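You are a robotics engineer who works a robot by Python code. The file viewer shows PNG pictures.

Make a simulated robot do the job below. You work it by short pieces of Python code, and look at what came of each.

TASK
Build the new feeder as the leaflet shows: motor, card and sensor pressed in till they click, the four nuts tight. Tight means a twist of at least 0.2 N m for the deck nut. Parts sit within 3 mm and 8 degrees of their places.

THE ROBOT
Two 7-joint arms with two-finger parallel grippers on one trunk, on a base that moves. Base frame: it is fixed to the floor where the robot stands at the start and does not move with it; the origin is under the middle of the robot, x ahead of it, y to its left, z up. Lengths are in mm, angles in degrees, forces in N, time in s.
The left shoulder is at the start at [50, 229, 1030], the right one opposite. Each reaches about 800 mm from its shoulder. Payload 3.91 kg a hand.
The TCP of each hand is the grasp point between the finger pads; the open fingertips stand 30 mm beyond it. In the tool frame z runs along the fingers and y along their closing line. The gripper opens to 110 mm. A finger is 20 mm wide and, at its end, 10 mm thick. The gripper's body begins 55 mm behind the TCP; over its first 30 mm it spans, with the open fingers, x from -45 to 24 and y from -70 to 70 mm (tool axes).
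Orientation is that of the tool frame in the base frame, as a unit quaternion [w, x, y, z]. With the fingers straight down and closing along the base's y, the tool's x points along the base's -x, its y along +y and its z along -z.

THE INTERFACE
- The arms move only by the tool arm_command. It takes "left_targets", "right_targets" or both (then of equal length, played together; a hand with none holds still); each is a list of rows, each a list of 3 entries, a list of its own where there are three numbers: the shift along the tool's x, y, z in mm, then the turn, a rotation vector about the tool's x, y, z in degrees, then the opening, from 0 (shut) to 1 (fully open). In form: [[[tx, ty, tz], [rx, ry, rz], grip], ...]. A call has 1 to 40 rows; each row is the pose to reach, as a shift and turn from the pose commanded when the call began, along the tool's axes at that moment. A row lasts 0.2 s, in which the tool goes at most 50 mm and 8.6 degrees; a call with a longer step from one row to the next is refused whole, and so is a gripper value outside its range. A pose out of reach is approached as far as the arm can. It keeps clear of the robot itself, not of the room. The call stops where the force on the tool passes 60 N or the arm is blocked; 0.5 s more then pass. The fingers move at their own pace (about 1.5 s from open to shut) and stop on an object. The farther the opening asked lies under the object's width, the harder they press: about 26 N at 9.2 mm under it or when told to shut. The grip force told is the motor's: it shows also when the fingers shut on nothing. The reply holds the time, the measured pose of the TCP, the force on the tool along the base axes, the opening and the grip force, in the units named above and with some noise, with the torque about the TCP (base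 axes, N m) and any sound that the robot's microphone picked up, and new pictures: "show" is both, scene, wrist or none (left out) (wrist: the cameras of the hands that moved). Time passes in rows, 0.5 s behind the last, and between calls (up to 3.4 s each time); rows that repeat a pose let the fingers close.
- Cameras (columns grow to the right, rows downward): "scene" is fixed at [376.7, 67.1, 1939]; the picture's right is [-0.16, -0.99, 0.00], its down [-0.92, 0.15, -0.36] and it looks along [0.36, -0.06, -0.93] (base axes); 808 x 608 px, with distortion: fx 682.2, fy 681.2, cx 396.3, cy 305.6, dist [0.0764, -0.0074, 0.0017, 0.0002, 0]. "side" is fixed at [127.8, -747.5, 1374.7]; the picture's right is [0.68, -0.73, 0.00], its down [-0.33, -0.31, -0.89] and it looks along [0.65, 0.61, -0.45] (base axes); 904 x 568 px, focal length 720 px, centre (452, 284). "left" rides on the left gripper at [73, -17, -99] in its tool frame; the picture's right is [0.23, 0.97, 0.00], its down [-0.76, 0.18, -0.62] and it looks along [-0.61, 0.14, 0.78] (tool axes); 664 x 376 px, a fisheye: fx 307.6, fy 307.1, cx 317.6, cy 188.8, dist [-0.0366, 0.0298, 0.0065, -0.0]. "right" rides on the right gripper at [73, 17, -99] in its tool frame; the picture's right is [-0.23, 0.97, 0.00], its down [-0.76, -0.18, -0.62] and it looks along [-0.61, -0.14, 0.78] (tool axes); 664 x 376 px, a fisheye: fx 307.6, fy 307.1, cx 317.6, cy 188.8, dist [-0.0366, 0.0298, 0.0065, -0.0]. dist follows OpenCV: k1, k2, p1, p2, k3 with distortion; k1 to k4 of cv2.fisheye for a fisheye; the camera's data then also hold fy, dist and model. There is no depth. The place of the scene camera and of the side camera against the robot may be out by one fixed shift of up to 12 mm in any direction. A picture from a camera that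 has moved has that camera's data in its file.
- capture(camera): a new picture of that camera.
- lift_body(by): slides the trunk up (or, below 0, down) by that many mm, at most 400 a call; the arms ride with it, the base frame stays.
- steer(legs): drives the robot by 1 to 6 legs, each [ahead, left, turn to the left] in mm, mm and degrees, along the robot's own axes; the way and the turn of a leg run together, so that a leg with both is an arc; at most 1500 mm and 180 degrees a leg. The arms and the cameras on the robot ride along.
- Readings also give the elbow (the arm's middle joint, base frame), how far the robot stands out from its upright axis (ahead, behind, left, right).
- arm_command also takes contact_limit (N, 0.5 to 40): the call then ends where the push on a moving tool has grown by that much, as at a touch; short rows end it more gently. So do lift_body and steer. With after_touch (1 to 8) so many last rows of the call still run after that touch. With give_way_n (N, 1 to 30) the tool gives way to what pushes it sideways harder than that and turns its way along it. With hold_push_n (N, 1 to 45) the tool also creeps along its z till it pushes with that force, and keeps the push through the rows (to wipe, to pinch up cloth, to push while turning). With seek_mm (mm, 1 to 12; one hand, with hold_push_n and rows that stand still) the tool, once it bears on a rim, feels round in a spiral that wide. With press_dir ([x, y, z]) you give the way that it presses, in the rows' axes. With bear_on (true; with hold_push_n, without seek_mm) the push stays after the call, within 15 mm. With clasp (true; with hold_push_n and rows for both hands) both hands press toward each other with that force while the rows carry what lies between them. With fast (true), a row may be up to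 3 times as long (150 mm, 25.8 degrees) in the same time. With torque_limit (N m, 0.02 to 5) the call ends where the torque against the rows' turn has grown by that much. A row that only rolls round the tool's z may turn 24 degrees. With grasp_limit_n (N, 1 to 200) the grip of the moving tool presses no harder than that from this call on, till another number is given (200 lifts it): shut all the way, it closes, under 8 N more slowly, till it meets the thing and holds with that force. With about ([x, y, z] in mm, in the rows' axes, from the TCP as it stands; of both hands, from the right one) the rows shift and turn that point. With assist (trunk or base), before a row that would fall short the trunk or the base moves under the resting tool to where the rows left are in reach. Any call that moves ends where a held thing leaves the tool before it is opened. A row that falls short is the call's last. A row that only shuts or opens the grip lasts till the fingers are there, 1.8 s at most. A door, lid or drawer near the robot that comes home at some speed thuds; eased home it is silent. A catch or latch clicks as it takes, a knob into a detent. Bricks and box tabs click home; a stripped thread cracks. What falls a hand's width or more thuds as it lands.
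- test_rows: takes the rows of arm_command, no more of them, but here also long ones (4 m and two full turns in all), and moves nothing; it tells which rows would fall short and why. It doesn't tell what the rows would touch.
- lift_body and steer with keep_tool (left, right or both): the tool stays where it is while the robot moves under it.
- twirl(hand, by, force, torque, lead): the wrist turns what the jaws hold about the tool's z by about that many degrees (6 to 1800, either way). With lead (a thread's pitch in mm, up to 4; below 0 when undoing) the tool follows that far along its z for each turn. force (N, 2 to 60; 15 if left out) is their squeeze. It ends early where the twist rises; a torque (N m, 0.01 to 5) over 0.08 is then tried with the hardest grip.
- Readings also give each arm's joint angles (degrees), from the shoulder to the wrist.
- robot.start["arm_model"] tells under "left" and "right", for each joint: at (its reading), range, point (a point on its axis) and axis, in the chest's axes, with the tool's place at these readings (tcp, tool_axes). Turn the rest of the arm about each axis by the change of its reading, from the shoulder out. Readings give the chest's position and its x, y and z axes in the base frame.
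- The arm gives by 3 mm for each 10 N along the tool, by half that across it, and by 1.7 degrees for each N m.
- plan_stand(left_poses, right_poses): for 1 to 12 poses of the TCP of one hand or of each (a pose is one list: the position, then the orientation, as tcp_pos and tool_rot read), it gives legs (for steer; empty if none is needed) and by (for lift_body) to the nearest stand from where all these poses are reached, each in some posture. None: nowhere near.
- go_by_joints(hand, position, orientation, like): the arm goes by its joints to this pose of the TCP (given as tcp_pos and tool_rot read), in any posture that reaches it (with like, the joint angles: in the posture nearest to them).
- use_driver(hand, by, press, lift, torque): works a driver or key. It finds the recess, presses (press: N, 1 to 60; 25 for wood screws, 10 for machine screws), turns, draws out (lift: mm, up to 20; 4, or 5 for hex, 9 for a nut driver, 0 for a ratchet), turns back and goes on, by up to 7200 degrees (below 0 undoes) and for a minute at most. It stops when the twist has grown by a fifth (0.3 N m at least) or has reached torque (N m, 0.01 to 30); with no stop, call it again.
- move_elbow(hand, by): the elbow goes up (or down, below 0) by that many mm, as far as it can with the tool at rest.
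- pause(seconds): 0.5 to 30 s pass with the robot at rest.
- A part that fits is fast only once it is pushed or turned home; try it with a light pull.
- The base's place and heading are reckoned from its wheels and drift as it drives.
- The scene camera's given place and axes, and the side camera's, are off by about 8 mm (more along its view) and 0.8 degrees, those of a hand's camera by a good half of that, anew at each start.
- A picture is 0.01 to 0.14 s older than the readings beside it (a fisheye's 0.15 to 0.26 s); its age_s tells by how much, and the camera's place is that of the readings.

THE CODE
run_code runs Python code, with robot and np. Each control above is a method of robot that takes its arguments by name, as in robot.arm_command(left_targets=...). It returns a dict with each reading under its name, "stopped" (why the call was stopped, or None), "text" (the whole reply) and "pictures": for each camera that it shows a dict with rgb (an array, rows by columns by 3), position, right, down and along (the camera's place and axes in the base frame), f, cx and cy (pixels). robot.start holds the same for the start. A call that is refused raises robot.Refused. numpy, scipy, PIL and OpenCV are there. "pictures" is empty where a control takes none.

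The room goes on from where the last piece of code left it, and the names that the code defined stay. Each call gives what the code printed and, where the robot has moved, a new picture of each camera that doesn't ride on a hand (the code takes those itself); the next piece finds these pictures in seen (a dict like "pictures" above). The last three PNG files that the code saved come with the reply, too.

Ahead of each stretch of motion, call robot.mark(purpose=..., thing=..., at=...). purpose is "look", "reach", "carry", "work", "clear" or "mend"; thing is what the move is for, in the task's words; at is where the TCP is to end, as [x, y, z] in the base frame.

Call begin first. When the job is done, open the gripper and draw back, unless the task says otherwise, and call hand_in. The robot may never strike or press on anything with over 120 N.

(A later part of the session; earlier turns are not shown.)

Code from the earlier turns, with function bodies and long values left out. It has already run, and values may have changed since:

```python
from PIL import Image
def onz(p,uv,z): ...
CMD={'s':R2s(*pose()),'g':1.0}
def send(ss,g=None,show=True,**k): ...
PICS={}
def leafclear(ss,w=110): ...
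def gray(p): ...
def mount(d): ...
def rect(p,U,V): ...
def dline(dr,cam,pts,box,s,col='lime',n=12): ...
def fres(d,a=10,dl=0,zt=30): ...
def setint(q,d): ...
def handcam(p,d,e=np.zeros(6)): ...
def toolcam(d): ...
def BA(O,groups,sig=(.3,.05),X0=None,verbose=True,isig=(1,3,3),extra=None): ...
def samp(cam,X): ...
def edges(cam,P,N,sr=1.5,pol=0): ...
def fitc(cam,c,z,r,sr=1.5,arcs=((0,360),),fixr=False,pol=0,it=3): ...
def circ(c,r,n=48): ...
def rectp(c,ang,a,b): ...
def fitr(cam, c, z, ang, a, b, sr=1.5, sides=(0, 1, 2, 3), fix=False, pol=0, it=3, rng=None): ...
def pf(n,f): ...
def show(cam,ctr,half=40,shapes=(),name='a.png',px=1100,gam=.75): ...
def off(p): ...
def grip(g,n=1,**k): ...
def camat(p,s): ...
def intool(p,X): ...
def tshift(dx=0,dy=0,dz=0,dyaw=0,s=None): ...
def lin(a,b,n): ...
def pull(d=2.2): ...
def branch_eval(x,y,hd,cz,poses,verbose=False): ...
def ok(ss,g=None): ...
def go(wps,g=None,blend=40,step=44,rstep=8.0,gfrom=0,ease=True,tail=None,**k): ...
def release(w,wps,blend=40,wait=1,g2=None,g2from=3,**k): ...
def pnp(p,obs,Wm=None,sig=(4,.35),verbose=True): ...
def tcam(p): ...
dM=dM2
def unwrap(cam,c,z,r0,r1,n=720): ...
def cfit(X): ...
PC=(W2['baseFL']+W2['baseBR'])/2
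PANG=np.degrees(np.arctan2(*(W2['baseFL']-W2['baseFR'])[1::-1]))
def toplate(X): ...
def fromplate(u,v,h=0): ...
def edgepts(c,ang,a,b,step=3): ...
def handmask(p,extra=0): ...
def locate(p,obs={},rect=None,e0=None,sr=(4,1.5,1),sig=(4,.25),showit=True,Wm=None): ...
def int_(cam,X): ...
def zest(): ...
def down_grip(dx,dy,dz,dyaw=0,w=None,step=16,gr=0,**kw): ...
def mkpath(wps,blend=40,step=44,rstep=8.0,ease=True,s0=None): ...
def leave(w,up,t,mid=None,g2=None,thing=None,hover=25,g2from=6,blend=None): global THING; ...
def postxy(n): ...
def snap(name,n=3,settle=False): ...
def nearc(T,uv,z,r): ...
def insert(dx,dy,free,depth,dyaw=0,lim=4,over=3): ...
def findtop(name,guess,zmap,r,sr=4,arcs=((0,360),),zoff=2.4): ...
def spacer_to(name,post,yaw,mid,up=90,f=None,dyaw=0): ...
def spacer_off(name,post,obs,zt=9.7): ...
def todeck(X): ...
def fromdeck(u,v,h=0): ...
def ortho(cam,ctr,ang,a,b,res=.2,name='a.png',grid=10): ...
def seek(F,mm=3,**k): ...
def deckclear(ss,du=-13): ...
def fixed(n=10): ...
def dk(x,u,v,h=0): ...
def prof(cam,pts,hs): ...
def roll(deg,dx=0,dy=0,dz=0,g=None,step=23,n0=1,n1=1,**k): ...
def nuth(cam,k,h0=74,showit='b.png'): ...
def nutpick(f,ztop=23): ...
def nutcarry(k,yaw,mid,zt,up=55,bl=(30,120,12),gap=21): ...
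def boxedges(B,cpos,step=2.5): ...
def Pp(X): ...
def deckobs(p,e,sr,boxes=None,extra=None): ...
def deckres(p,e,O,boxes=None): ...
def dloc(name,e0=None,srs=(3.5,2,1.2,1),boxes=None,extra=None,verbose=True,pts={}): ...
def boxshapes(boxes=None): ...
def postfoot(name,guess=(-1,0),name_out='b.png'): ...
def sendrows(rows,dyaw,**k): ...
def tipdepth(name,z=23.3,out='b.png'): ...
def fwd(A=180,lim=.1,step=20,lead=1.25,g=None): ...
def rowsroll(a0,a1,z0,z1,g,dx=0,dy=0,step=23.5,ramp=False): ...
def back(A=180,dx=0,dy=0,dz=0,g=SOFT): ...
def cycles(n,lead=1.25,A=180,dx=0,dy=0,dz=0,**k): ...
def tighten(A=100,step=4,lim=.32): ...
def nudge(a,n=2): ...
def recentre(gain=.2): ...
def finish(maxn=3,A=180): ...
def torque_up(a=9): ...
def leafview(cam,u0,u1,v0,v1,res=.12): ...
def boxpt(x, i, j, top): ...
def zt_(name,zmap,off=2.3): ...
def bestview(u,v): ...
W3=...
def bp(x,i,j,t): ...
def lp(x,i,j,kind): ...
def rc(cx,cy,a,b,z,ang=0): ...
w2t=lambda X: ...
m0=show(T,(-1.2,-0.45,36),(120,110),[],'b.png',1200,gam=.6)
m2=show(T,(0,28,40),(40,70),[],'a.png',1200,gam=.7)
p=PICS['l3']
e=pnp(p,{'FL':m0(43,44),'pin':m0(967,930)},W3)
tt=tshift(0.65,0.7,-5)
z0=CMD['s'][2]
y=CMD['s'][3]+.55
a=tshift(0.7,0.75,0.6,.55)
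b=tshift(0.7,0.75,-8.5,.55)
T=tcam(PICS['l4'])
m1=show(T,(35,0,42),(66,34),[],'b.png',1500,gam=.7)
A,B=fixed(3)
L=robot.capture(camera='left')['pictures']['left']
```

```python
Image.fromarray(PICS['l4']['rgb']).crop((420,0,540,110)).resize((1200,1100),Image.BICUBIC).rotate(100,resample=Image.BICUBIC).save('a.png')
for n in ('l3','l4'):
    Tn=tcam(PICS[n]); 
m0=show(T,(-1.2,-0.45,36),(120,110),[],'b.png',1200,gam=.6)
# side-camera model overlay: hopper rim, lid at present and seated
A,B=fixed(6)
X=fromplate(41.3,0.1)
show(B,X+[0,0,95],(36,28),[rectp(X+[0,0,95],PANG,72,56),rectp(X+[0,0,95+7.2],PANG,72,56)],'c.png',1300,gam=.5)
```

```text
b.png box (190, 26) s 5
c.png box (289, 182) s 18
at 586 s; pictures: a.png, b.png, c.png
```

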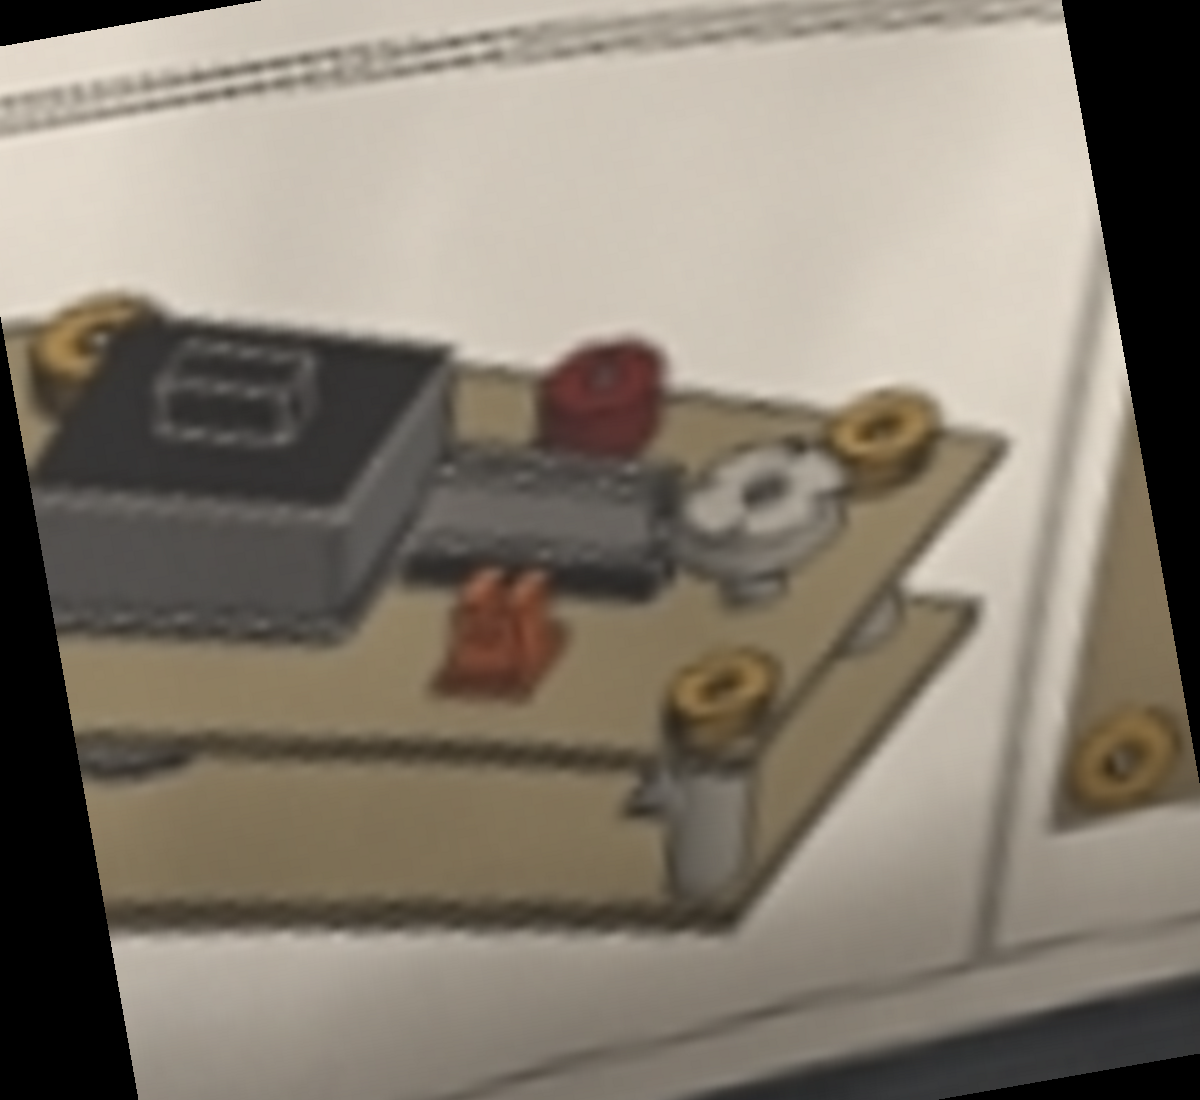

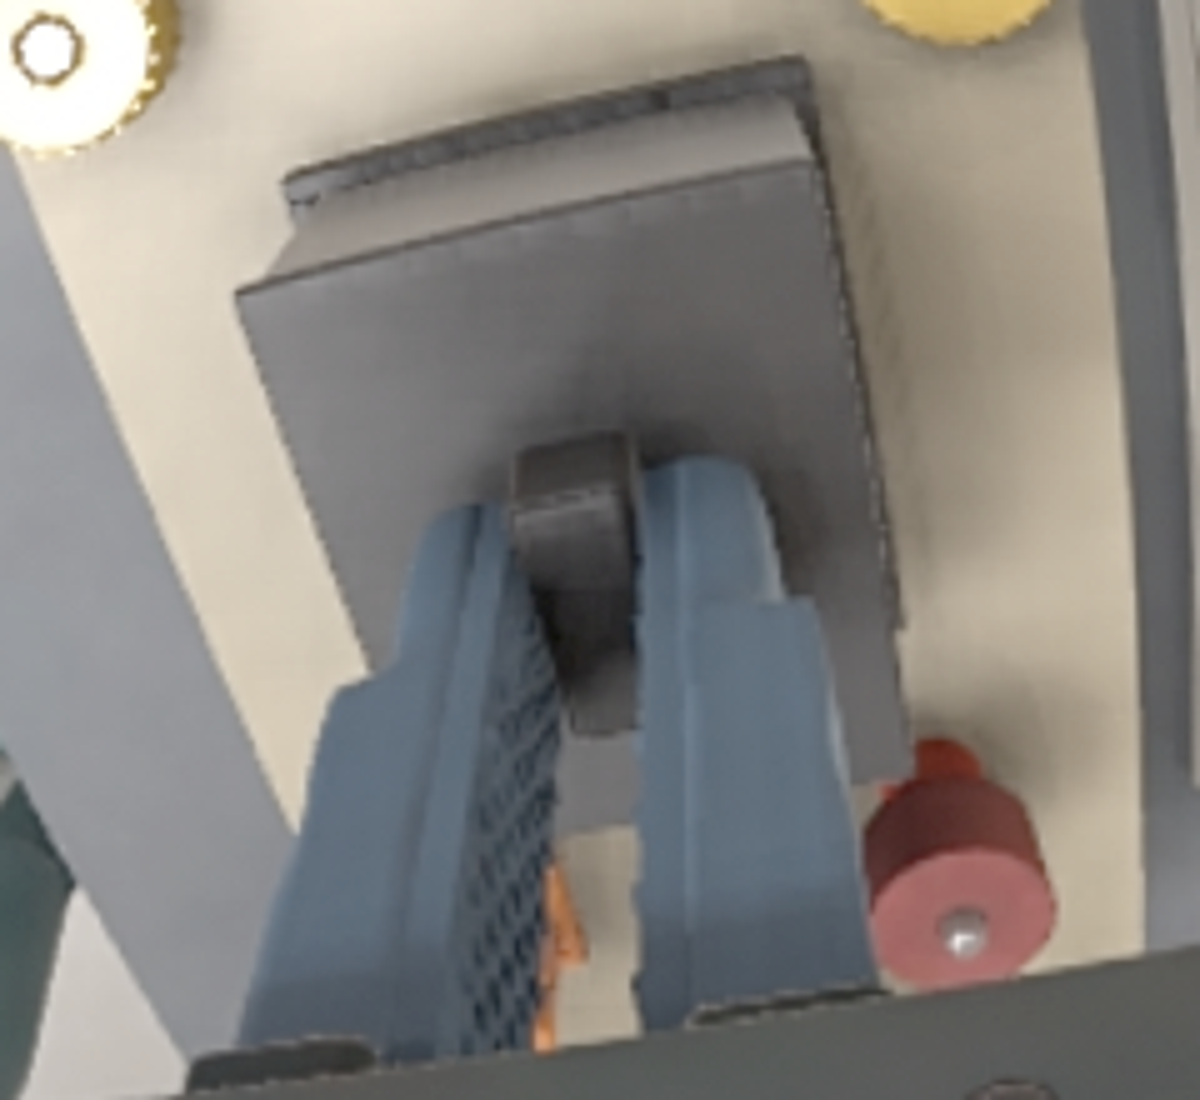

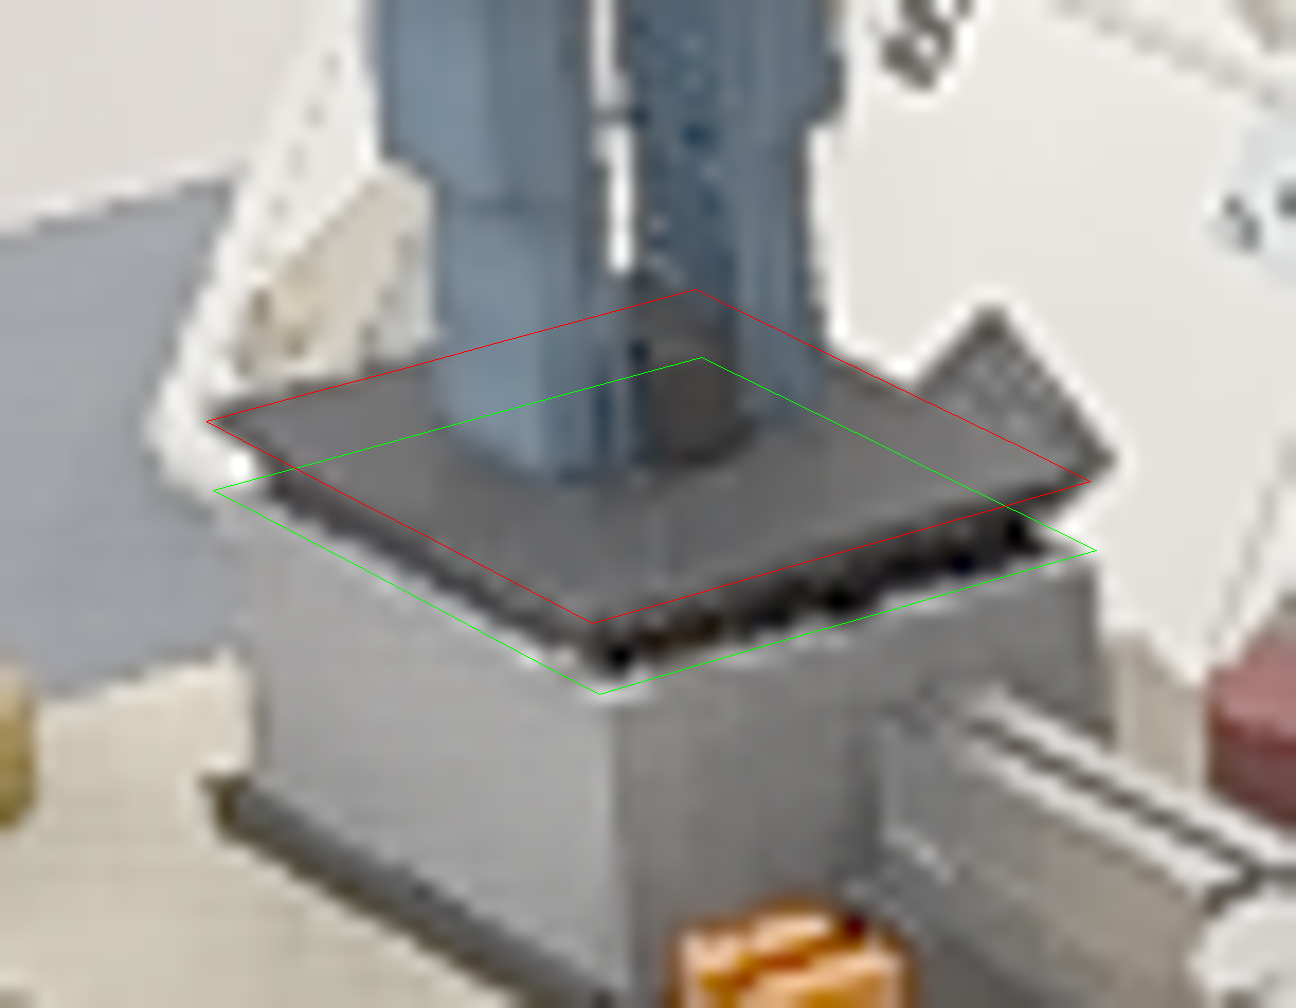

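```python
for z in (42,43,44):
    P=np.array([onz(T,m1(*uv),z) for uv in [(163,535),(1372,268)]]); print('wall edges',z,P[:,:2].round(2).tolist(),np.linalg.norm(P[0]-P[1]).round(2),P.mean(0).round(2))
print('frame near',np.array([onz(T,m1(*uv),75) for uv in [(200,325),(1355,52)]]).round(2))
p=PICS['l4']; e4=pnp(p,{'FL':m0(47,50),'pin':m0(962,938)},W3)
for n,e_ in (('l3',e),('l4',e4)):
    cam=handcam(PICS[n],dM,e_); Rc=np.array([cam['right'],cam['down'],cam['along']])
    print(n,w2t(fromplate(41.3,0.1)+[0,0,95]).round(2), w2t(fromplate(41.3+36,0.1)+[0,0,95]).round(2))
```

```text
wall edges 42 [[34.35, -27.06], [34.01, 28.12]] 55.18 [34.18  0.53 42.  ]
wall edges 43 [[34.08, -27.4], [33.74, 28.17]] 55.57 [33.91  0.39 43.  ]
wall edges 44 [[33.81, -27.73], [33.47, 28.22]] 55.95 [33.64  0.24 44.  ]
frame near [[ 36.77 -32.17  75.  ]
 [ 37.17  31.05  75.  ]]
pnp e [ 0.46 -1.29  1.41 -0.1  -0.08 -0.35] +- [0.47 0.55 0.42 0.36 0.36 0.19] res px [0.1 0.1]
l3 [ 0.1  -0.84 43.05] [36.1  -1.15 43.2 ]
l4 [-1.1  -1.12 43.2 ] [34.9  -1.17 43.4 ]
at 586 s; pictures: none, as the robot has not moved
```

```python
tt=tshift(-0.7,0.7,-5); robot.mark(purpose='carry',thing='lid',at=tt[:3].tolist())
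z0=zest()
r=seek(7,3)
print(r['text'][-700:]); print('sank',z0-zest())
snap('l5',settle=True)
T=tcam(PICS['l5']); m0=show(T,(-1.2,-0.45,36),(120,110),[],'b.png',1200,gam=.6)
A,B=fixed(6)
show(B,X+[0,0,95],(36,28),[rectp(X+[0,0,95],PANG,72,56),rectp(X+[0,0,95+3],PANG,72,56)],'c.png',1300,gam=.5)
```

```text
t=590.9 P=[831.5 227.1 957.4] yaw=-96.5 tilt=[ 0.16 -0.01] F=[-0.6  0.2  0. ] T=[0.03 0.04 0.01] w=11.0 gf=26.4 q=[  77   20  -84   75 -102   88   -3] cz=1227.4 right joints allow a turn about the tool's z of: [180.0, -170.0] the right tool went since the first touch: [-0.3, -2.7, -5.5] stopped in row 3 (right hand): it sank and bears again, or is held from two sides; the commanded pose is now the measured one
STOPPED stopped in row 3 (right hand): it sank and bears again, or is held from two sides; the commanded pose is now the measured one
 5.75]
right_wrist_torque: [0.03, 0.04, 0.01]
right_grip_width: 11.0
right_grasp_force: 26.4
right_joint angles: [76.8, 19.9, -84.2, 74.6, -102.5, 88.0, -3.4]
right_elbow: [758.2, -65.8, 1161.9]
right joints allow a turn about the tool's z of: [180.0, -170.0]
the right tool went since the first touch: [-0.3, -2.7, -5.5]
trunk travel left (down, up): [-448.0, 55.0]
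robot x, y, heading: [319.1, 71.6, 25.7]
stands out: [611.0, 295.0, 419.0, 381.0]
chest position: [315.9, 70.5, 1227.4]
chest axes: [[0.9003, 0.4352, 0.0001], [-0.4352, 0.9003, -0.0001], [-0.0001, 0.0, 1.0]]
stopped in row 3 (right hand): it sank and bears again, or is held from two sides; the commanded pose is now the measured one
sank 4.5
l5 pic [831.26 226.96 957.41 -96.52  -0.09  -0.23] -cmd [-0.24 -0.14  0.01 -0.02] -read [-0.24 -0.14  0.01]
b.png box (190, 26) s 5
c.png box (289, 182) s 18
at 591 s; pictures: scene, side, b.png, c.png
```

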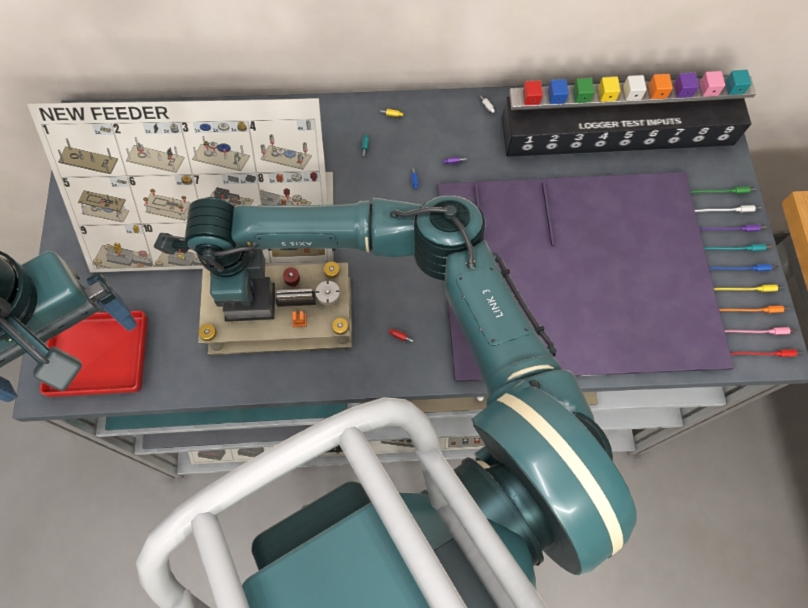

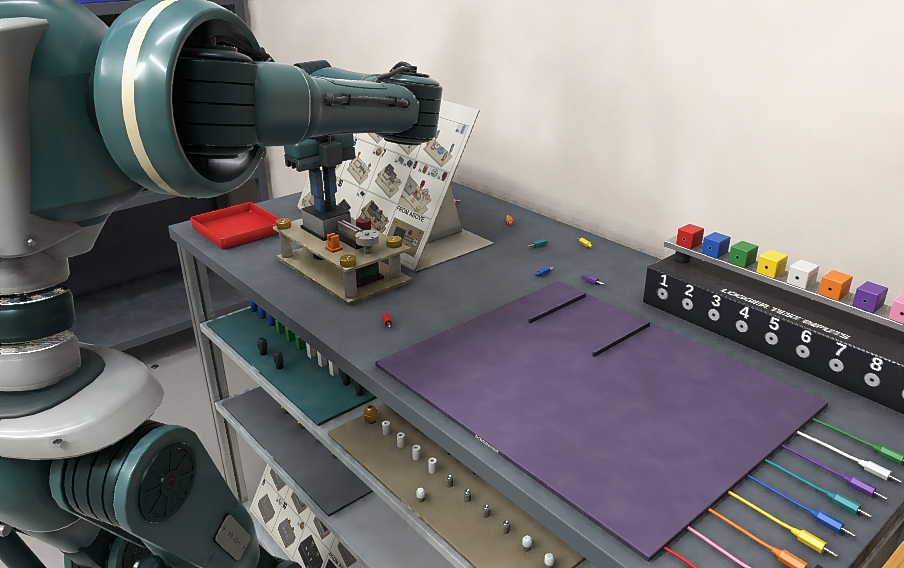

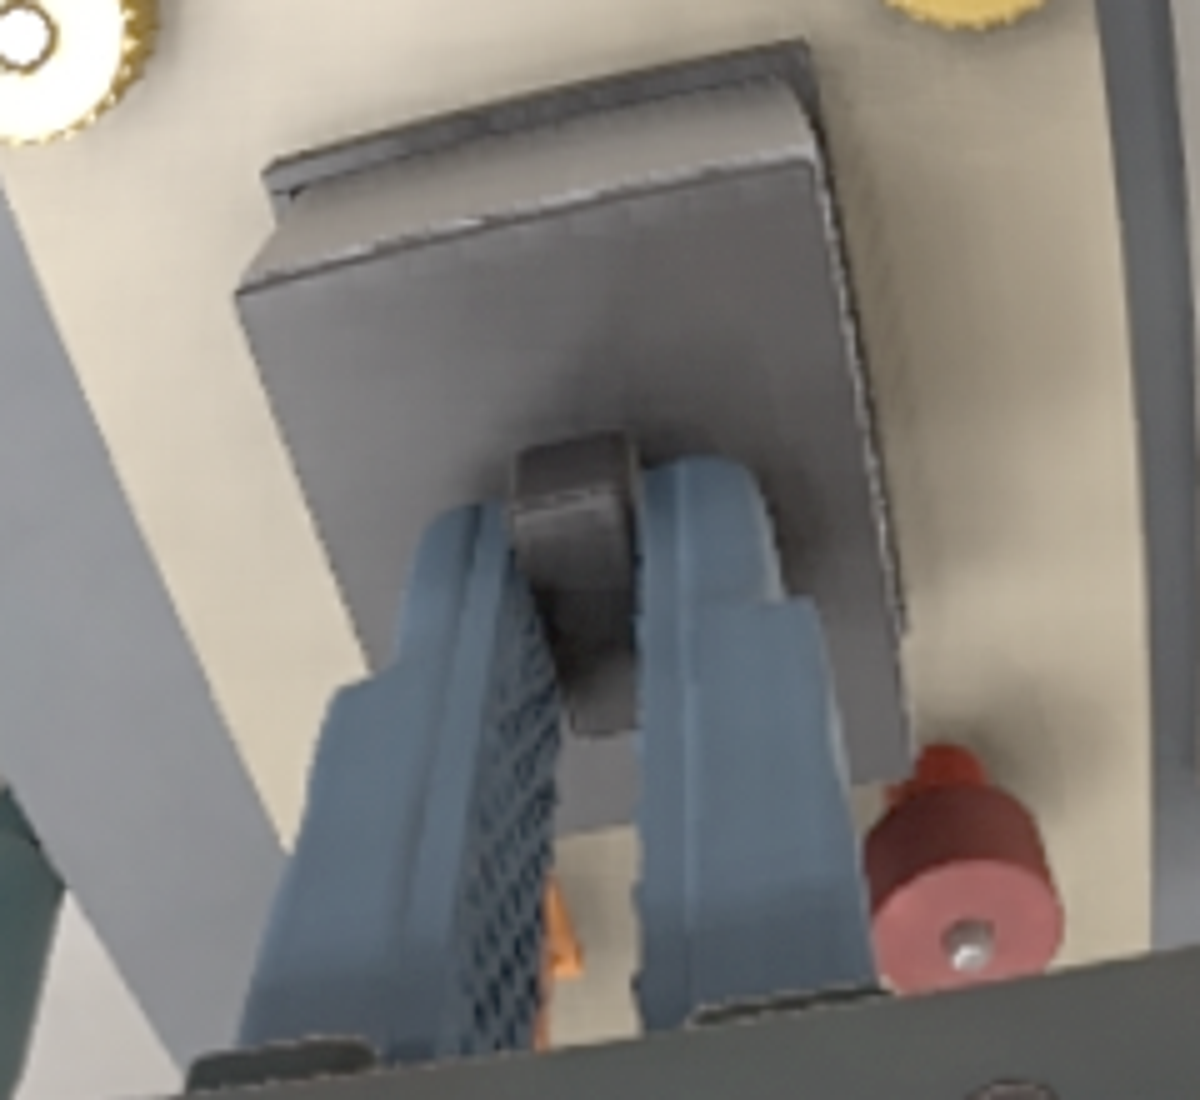

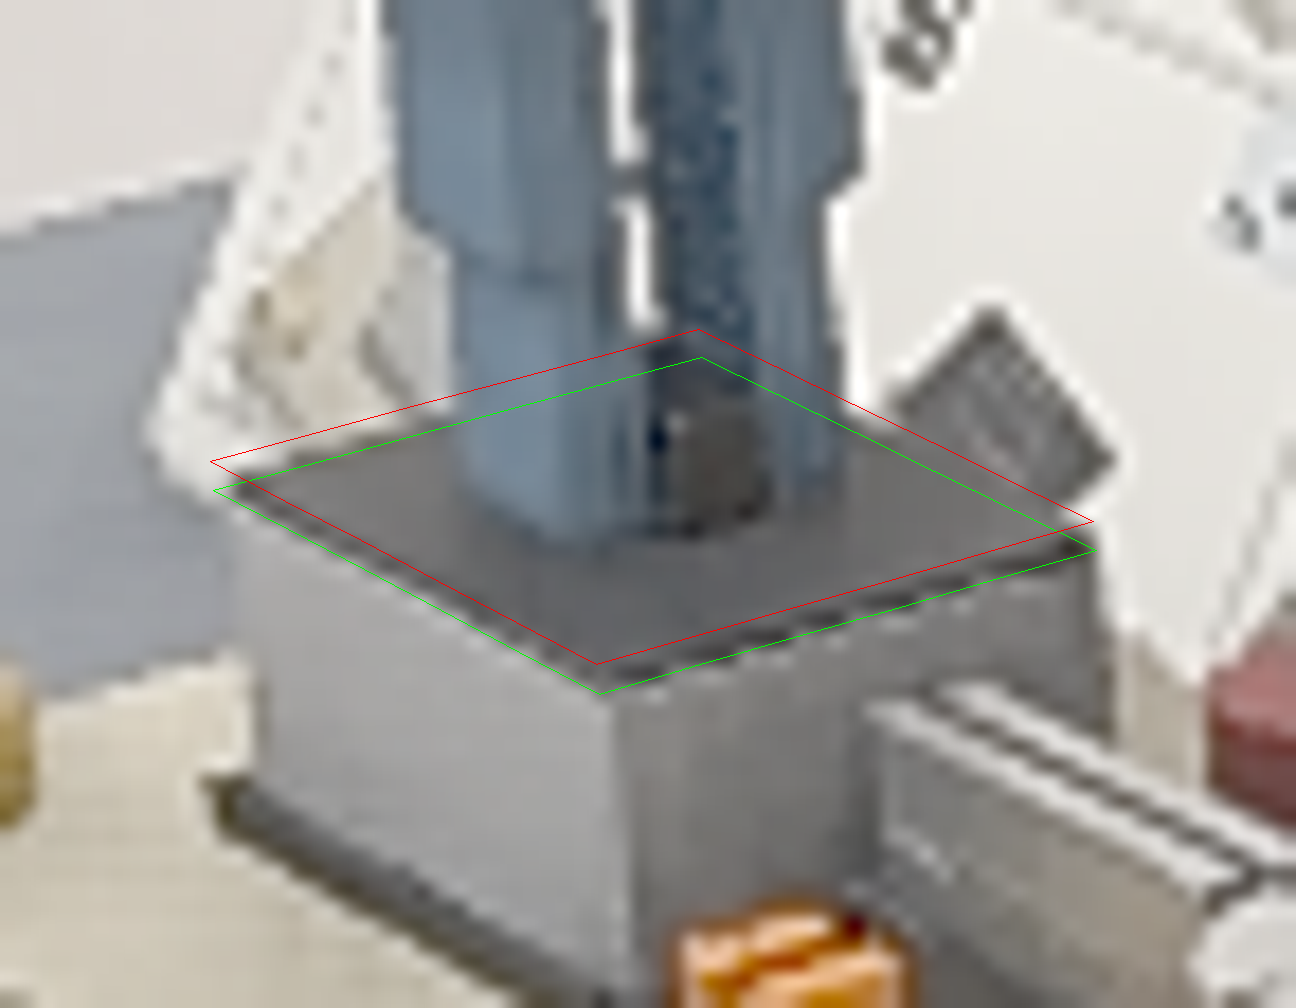

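```python
c=CMD['s'].copy()
t=np.array([800,-10,1070,c[3],0,0]); wp=[c+[0,0,60,0,0,0],t]
ss=mkpath(wp,blend=[35]); print(np.round(ss,1)); print(leafclear(ss,110))
robot.mark(purpose='clear',thing='lid',at=t[:3].tolist())
r=release(26,wp,blend=[35],g2=110,g2from=2)
snap('z0',settle=True)
A,B=fixed(6)
show(A,np.array(PC)+[0,0,60],(100,66),[],'a.png',1400,gam=.8)
show(B,np.array(PC)+[0,0,50],(85,66),[],'b.png',1400,gam=.6)
L=robot.capture(camera='left')['pictures']['left']
Image.fromarray(L['rgb']).crop((100,0,300,140)).resize((1400,980),Image.BICUBIC).save('c.png')
```

```text
[[ 831.5  227.1  967.9  -96.5   -0.    -0.2]
 [ 831.3  225.6  996.   -96.5   -0.    -0.2]
 [ 828.   200.5 1022.8  -96.5   -0.    -0.2]
 [ 823.   163.1 1031.6  -96.5   -0.    -0.2]
 [ 818.   125.7 1039.9  -96.5   -0.    -0.1]
 [ 813.1   88.3 1048.2  -96.5   -0.    -0.1]
 [ 808.1   50.8 1056.5  -96.5   -0.    -0.1]
 [ 804.1   20.9 1063.1  -96.5   -0.    -0. ]
 [ 801.6    2.2 1067.3  -96.5   -0.    -0. ]
 [ 800.4   -7.2 1069.4  -96.5   -0.    -0. ]
 [ 800.    -9.8 1070.   -96.5   -0.    -0. ]
 [ 800.   -10.  1070.   -96.5    0.     0. ]]
83.8
t=594.8 P=[ 801.4  -10.4 1069.9] yaw=-96.3 tilt=[0.25 0.07] F=[ 0.  -0.8  0.1] T=[ 0.01  0.   -0.04] w=110.1 gf=0.1 q=[ 82  65 -74 116 -90  99  -7] cz=1227.5 right joints allow a turn about the tool's z of: [170.0, -160.0]
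z0 pic [ 799.12  -10.72 1070.15  -96.44   -0.05   -0.26] -cmd [-0.88 -0.72  0.15  0.07] -read [-2.18 -0.52  0.45]
a.png box (175, 235) s 7
b.png box (255, 175) s 8
at 595 s; pictures: scene, side, a.png, b.png, c.png
```

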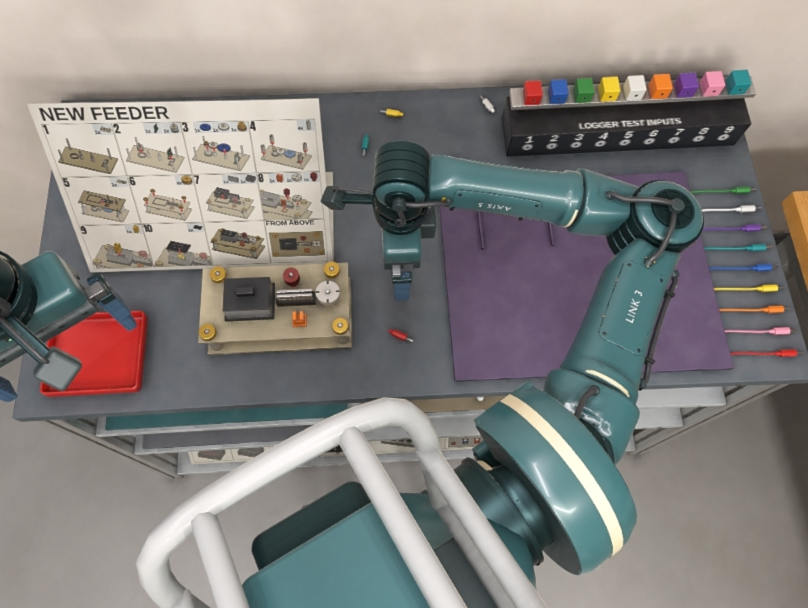

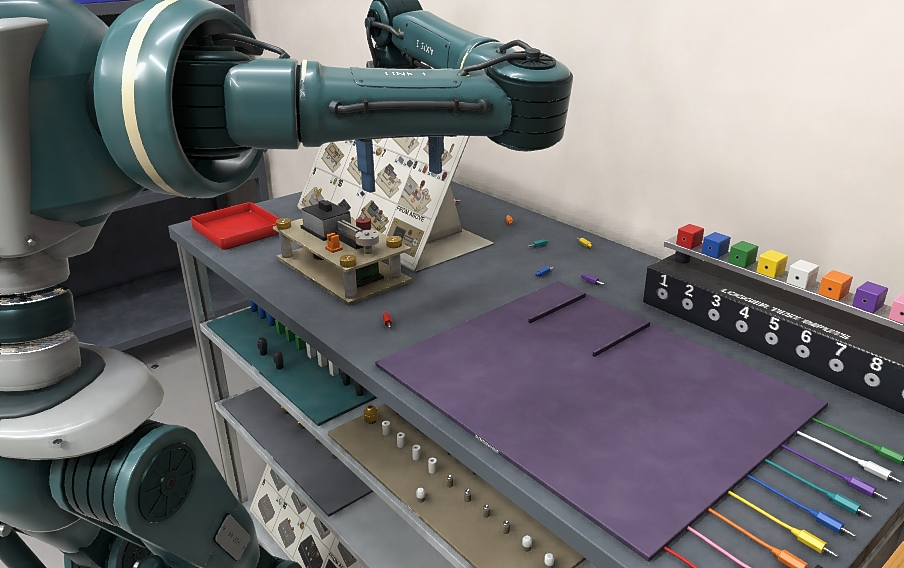

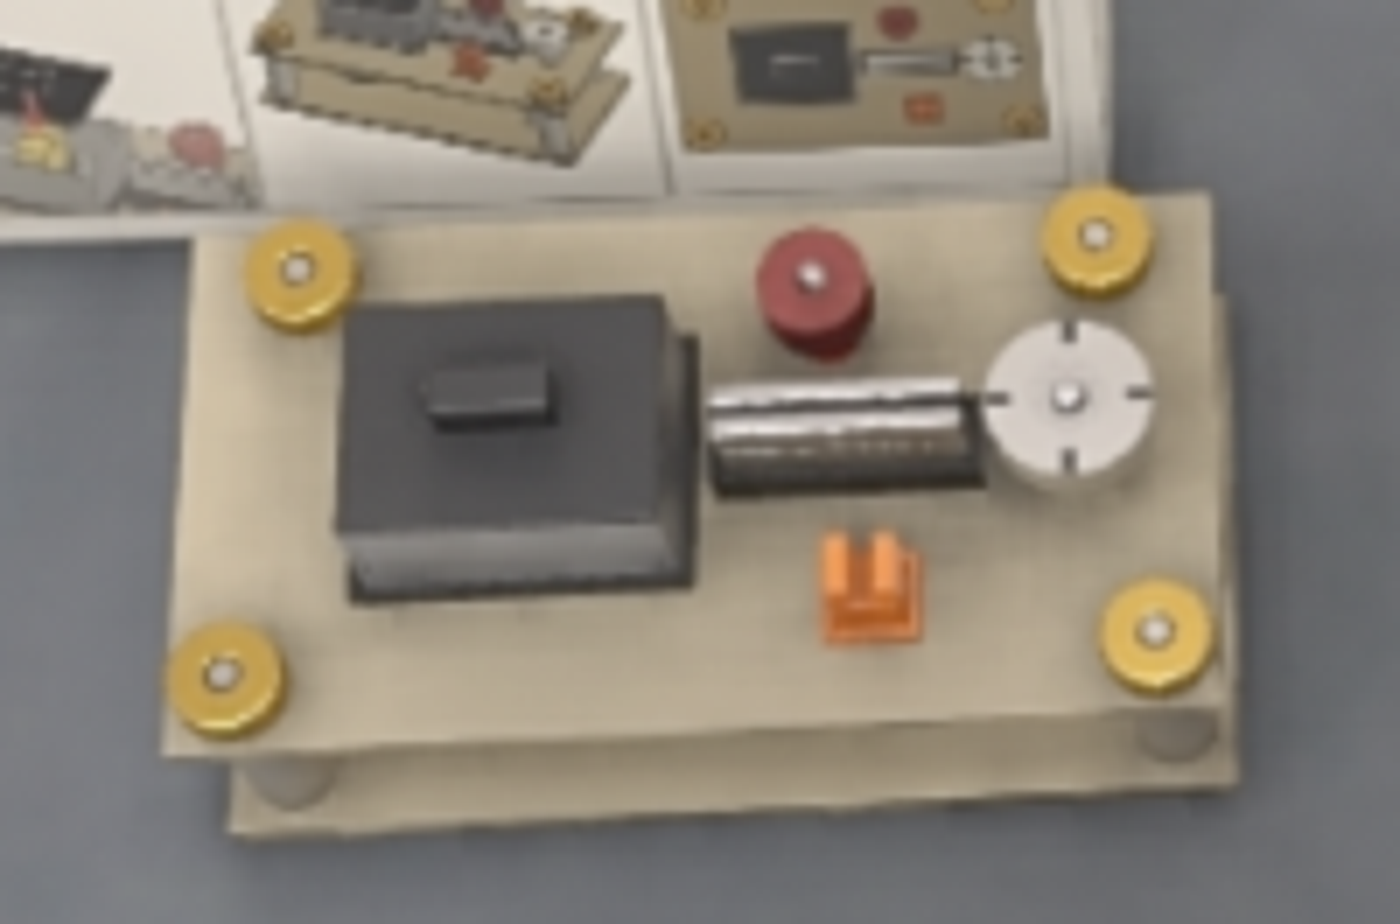

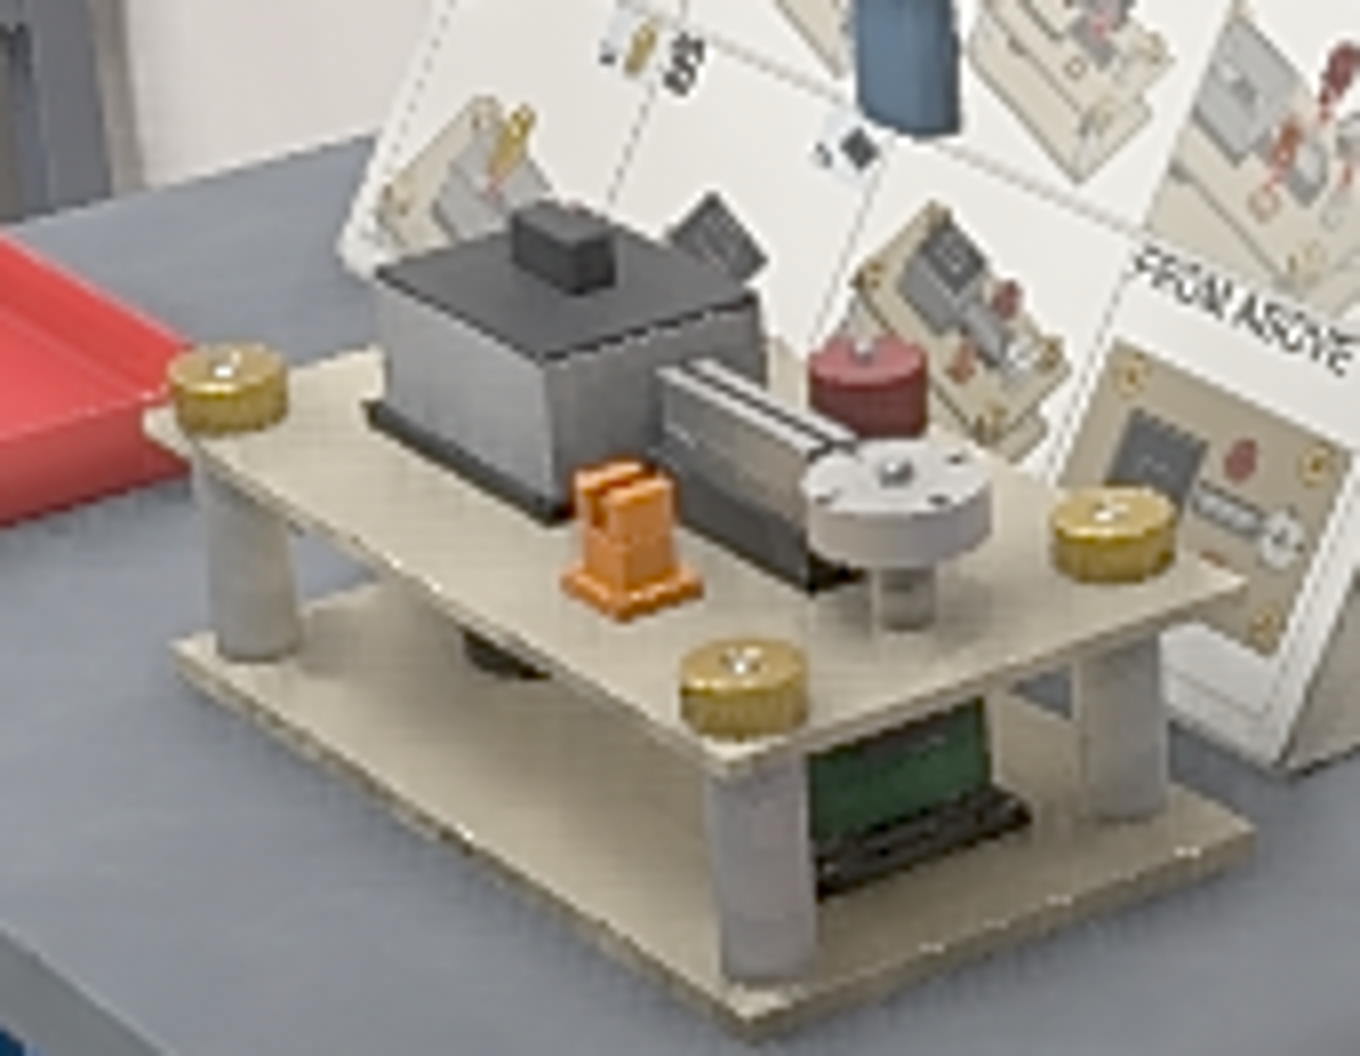

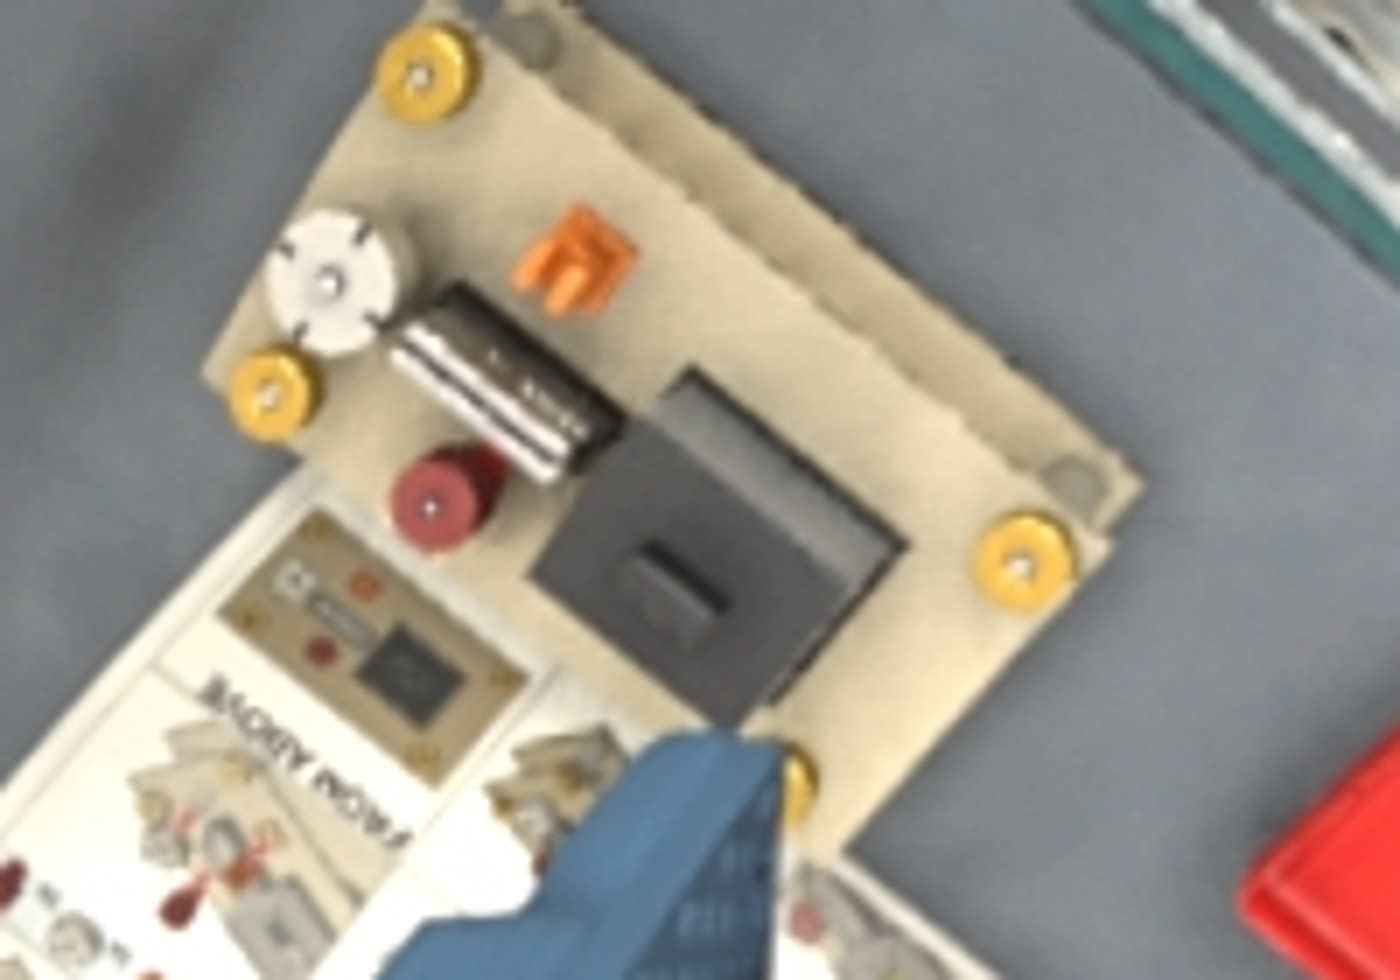

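```python
s0=robot.start['pictures']
a=np.hstack([s0['scene']['rgb'][:450],A['rgb'][:450].astype(np.uint8)]); Image.fromarray(a).save('a.png')
b=np.hstack([s0['side']['rgb'],B['rgb'].astype(np.uint8)]); Image.fromarray(b).save('b.png')
bl_=(0.5*s0['scene']['rgb'][50:430].astype(float)+0.5*A['rgb'][50:430]).astype(np.uint8); Image.fromarray(bl_).resize((1616,760),Image.BICUBIC).save('c.png')
```

```text
at 595 s; pictures: a.png, b.png, c.png
```

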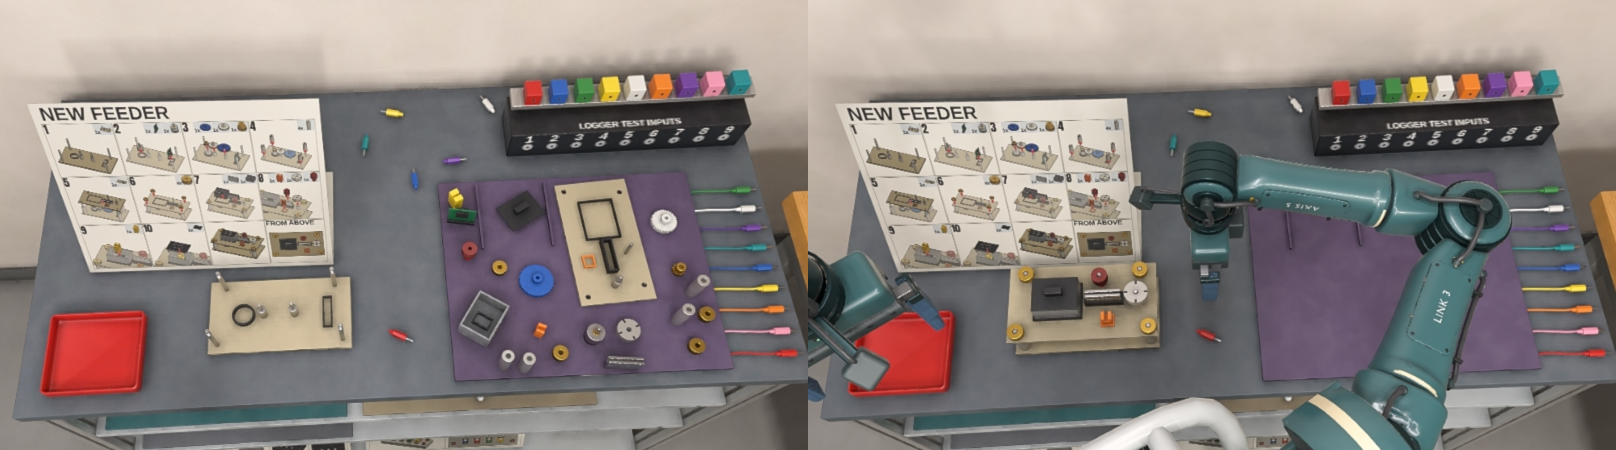

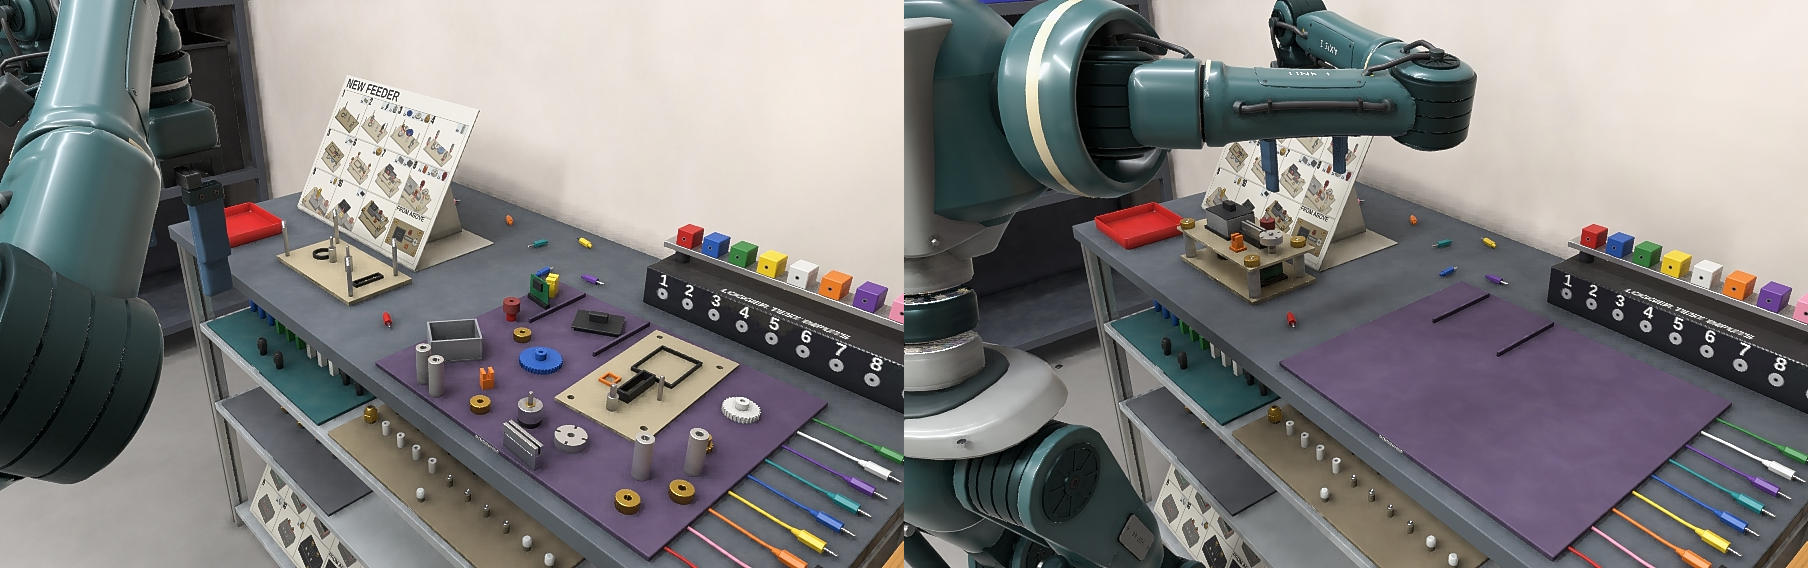

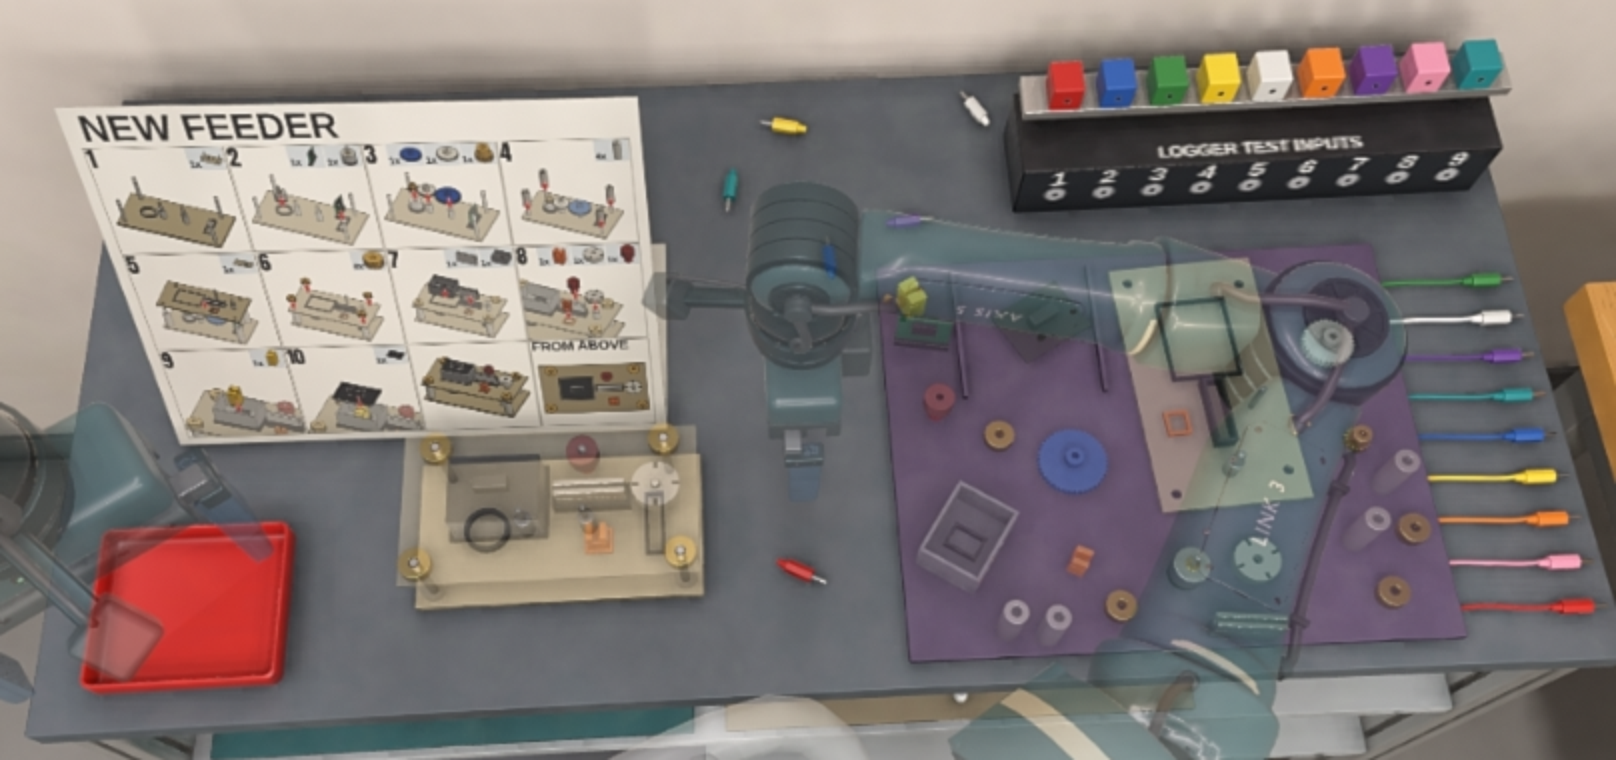

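Request:
hand_in()

```text
Handed in.
```

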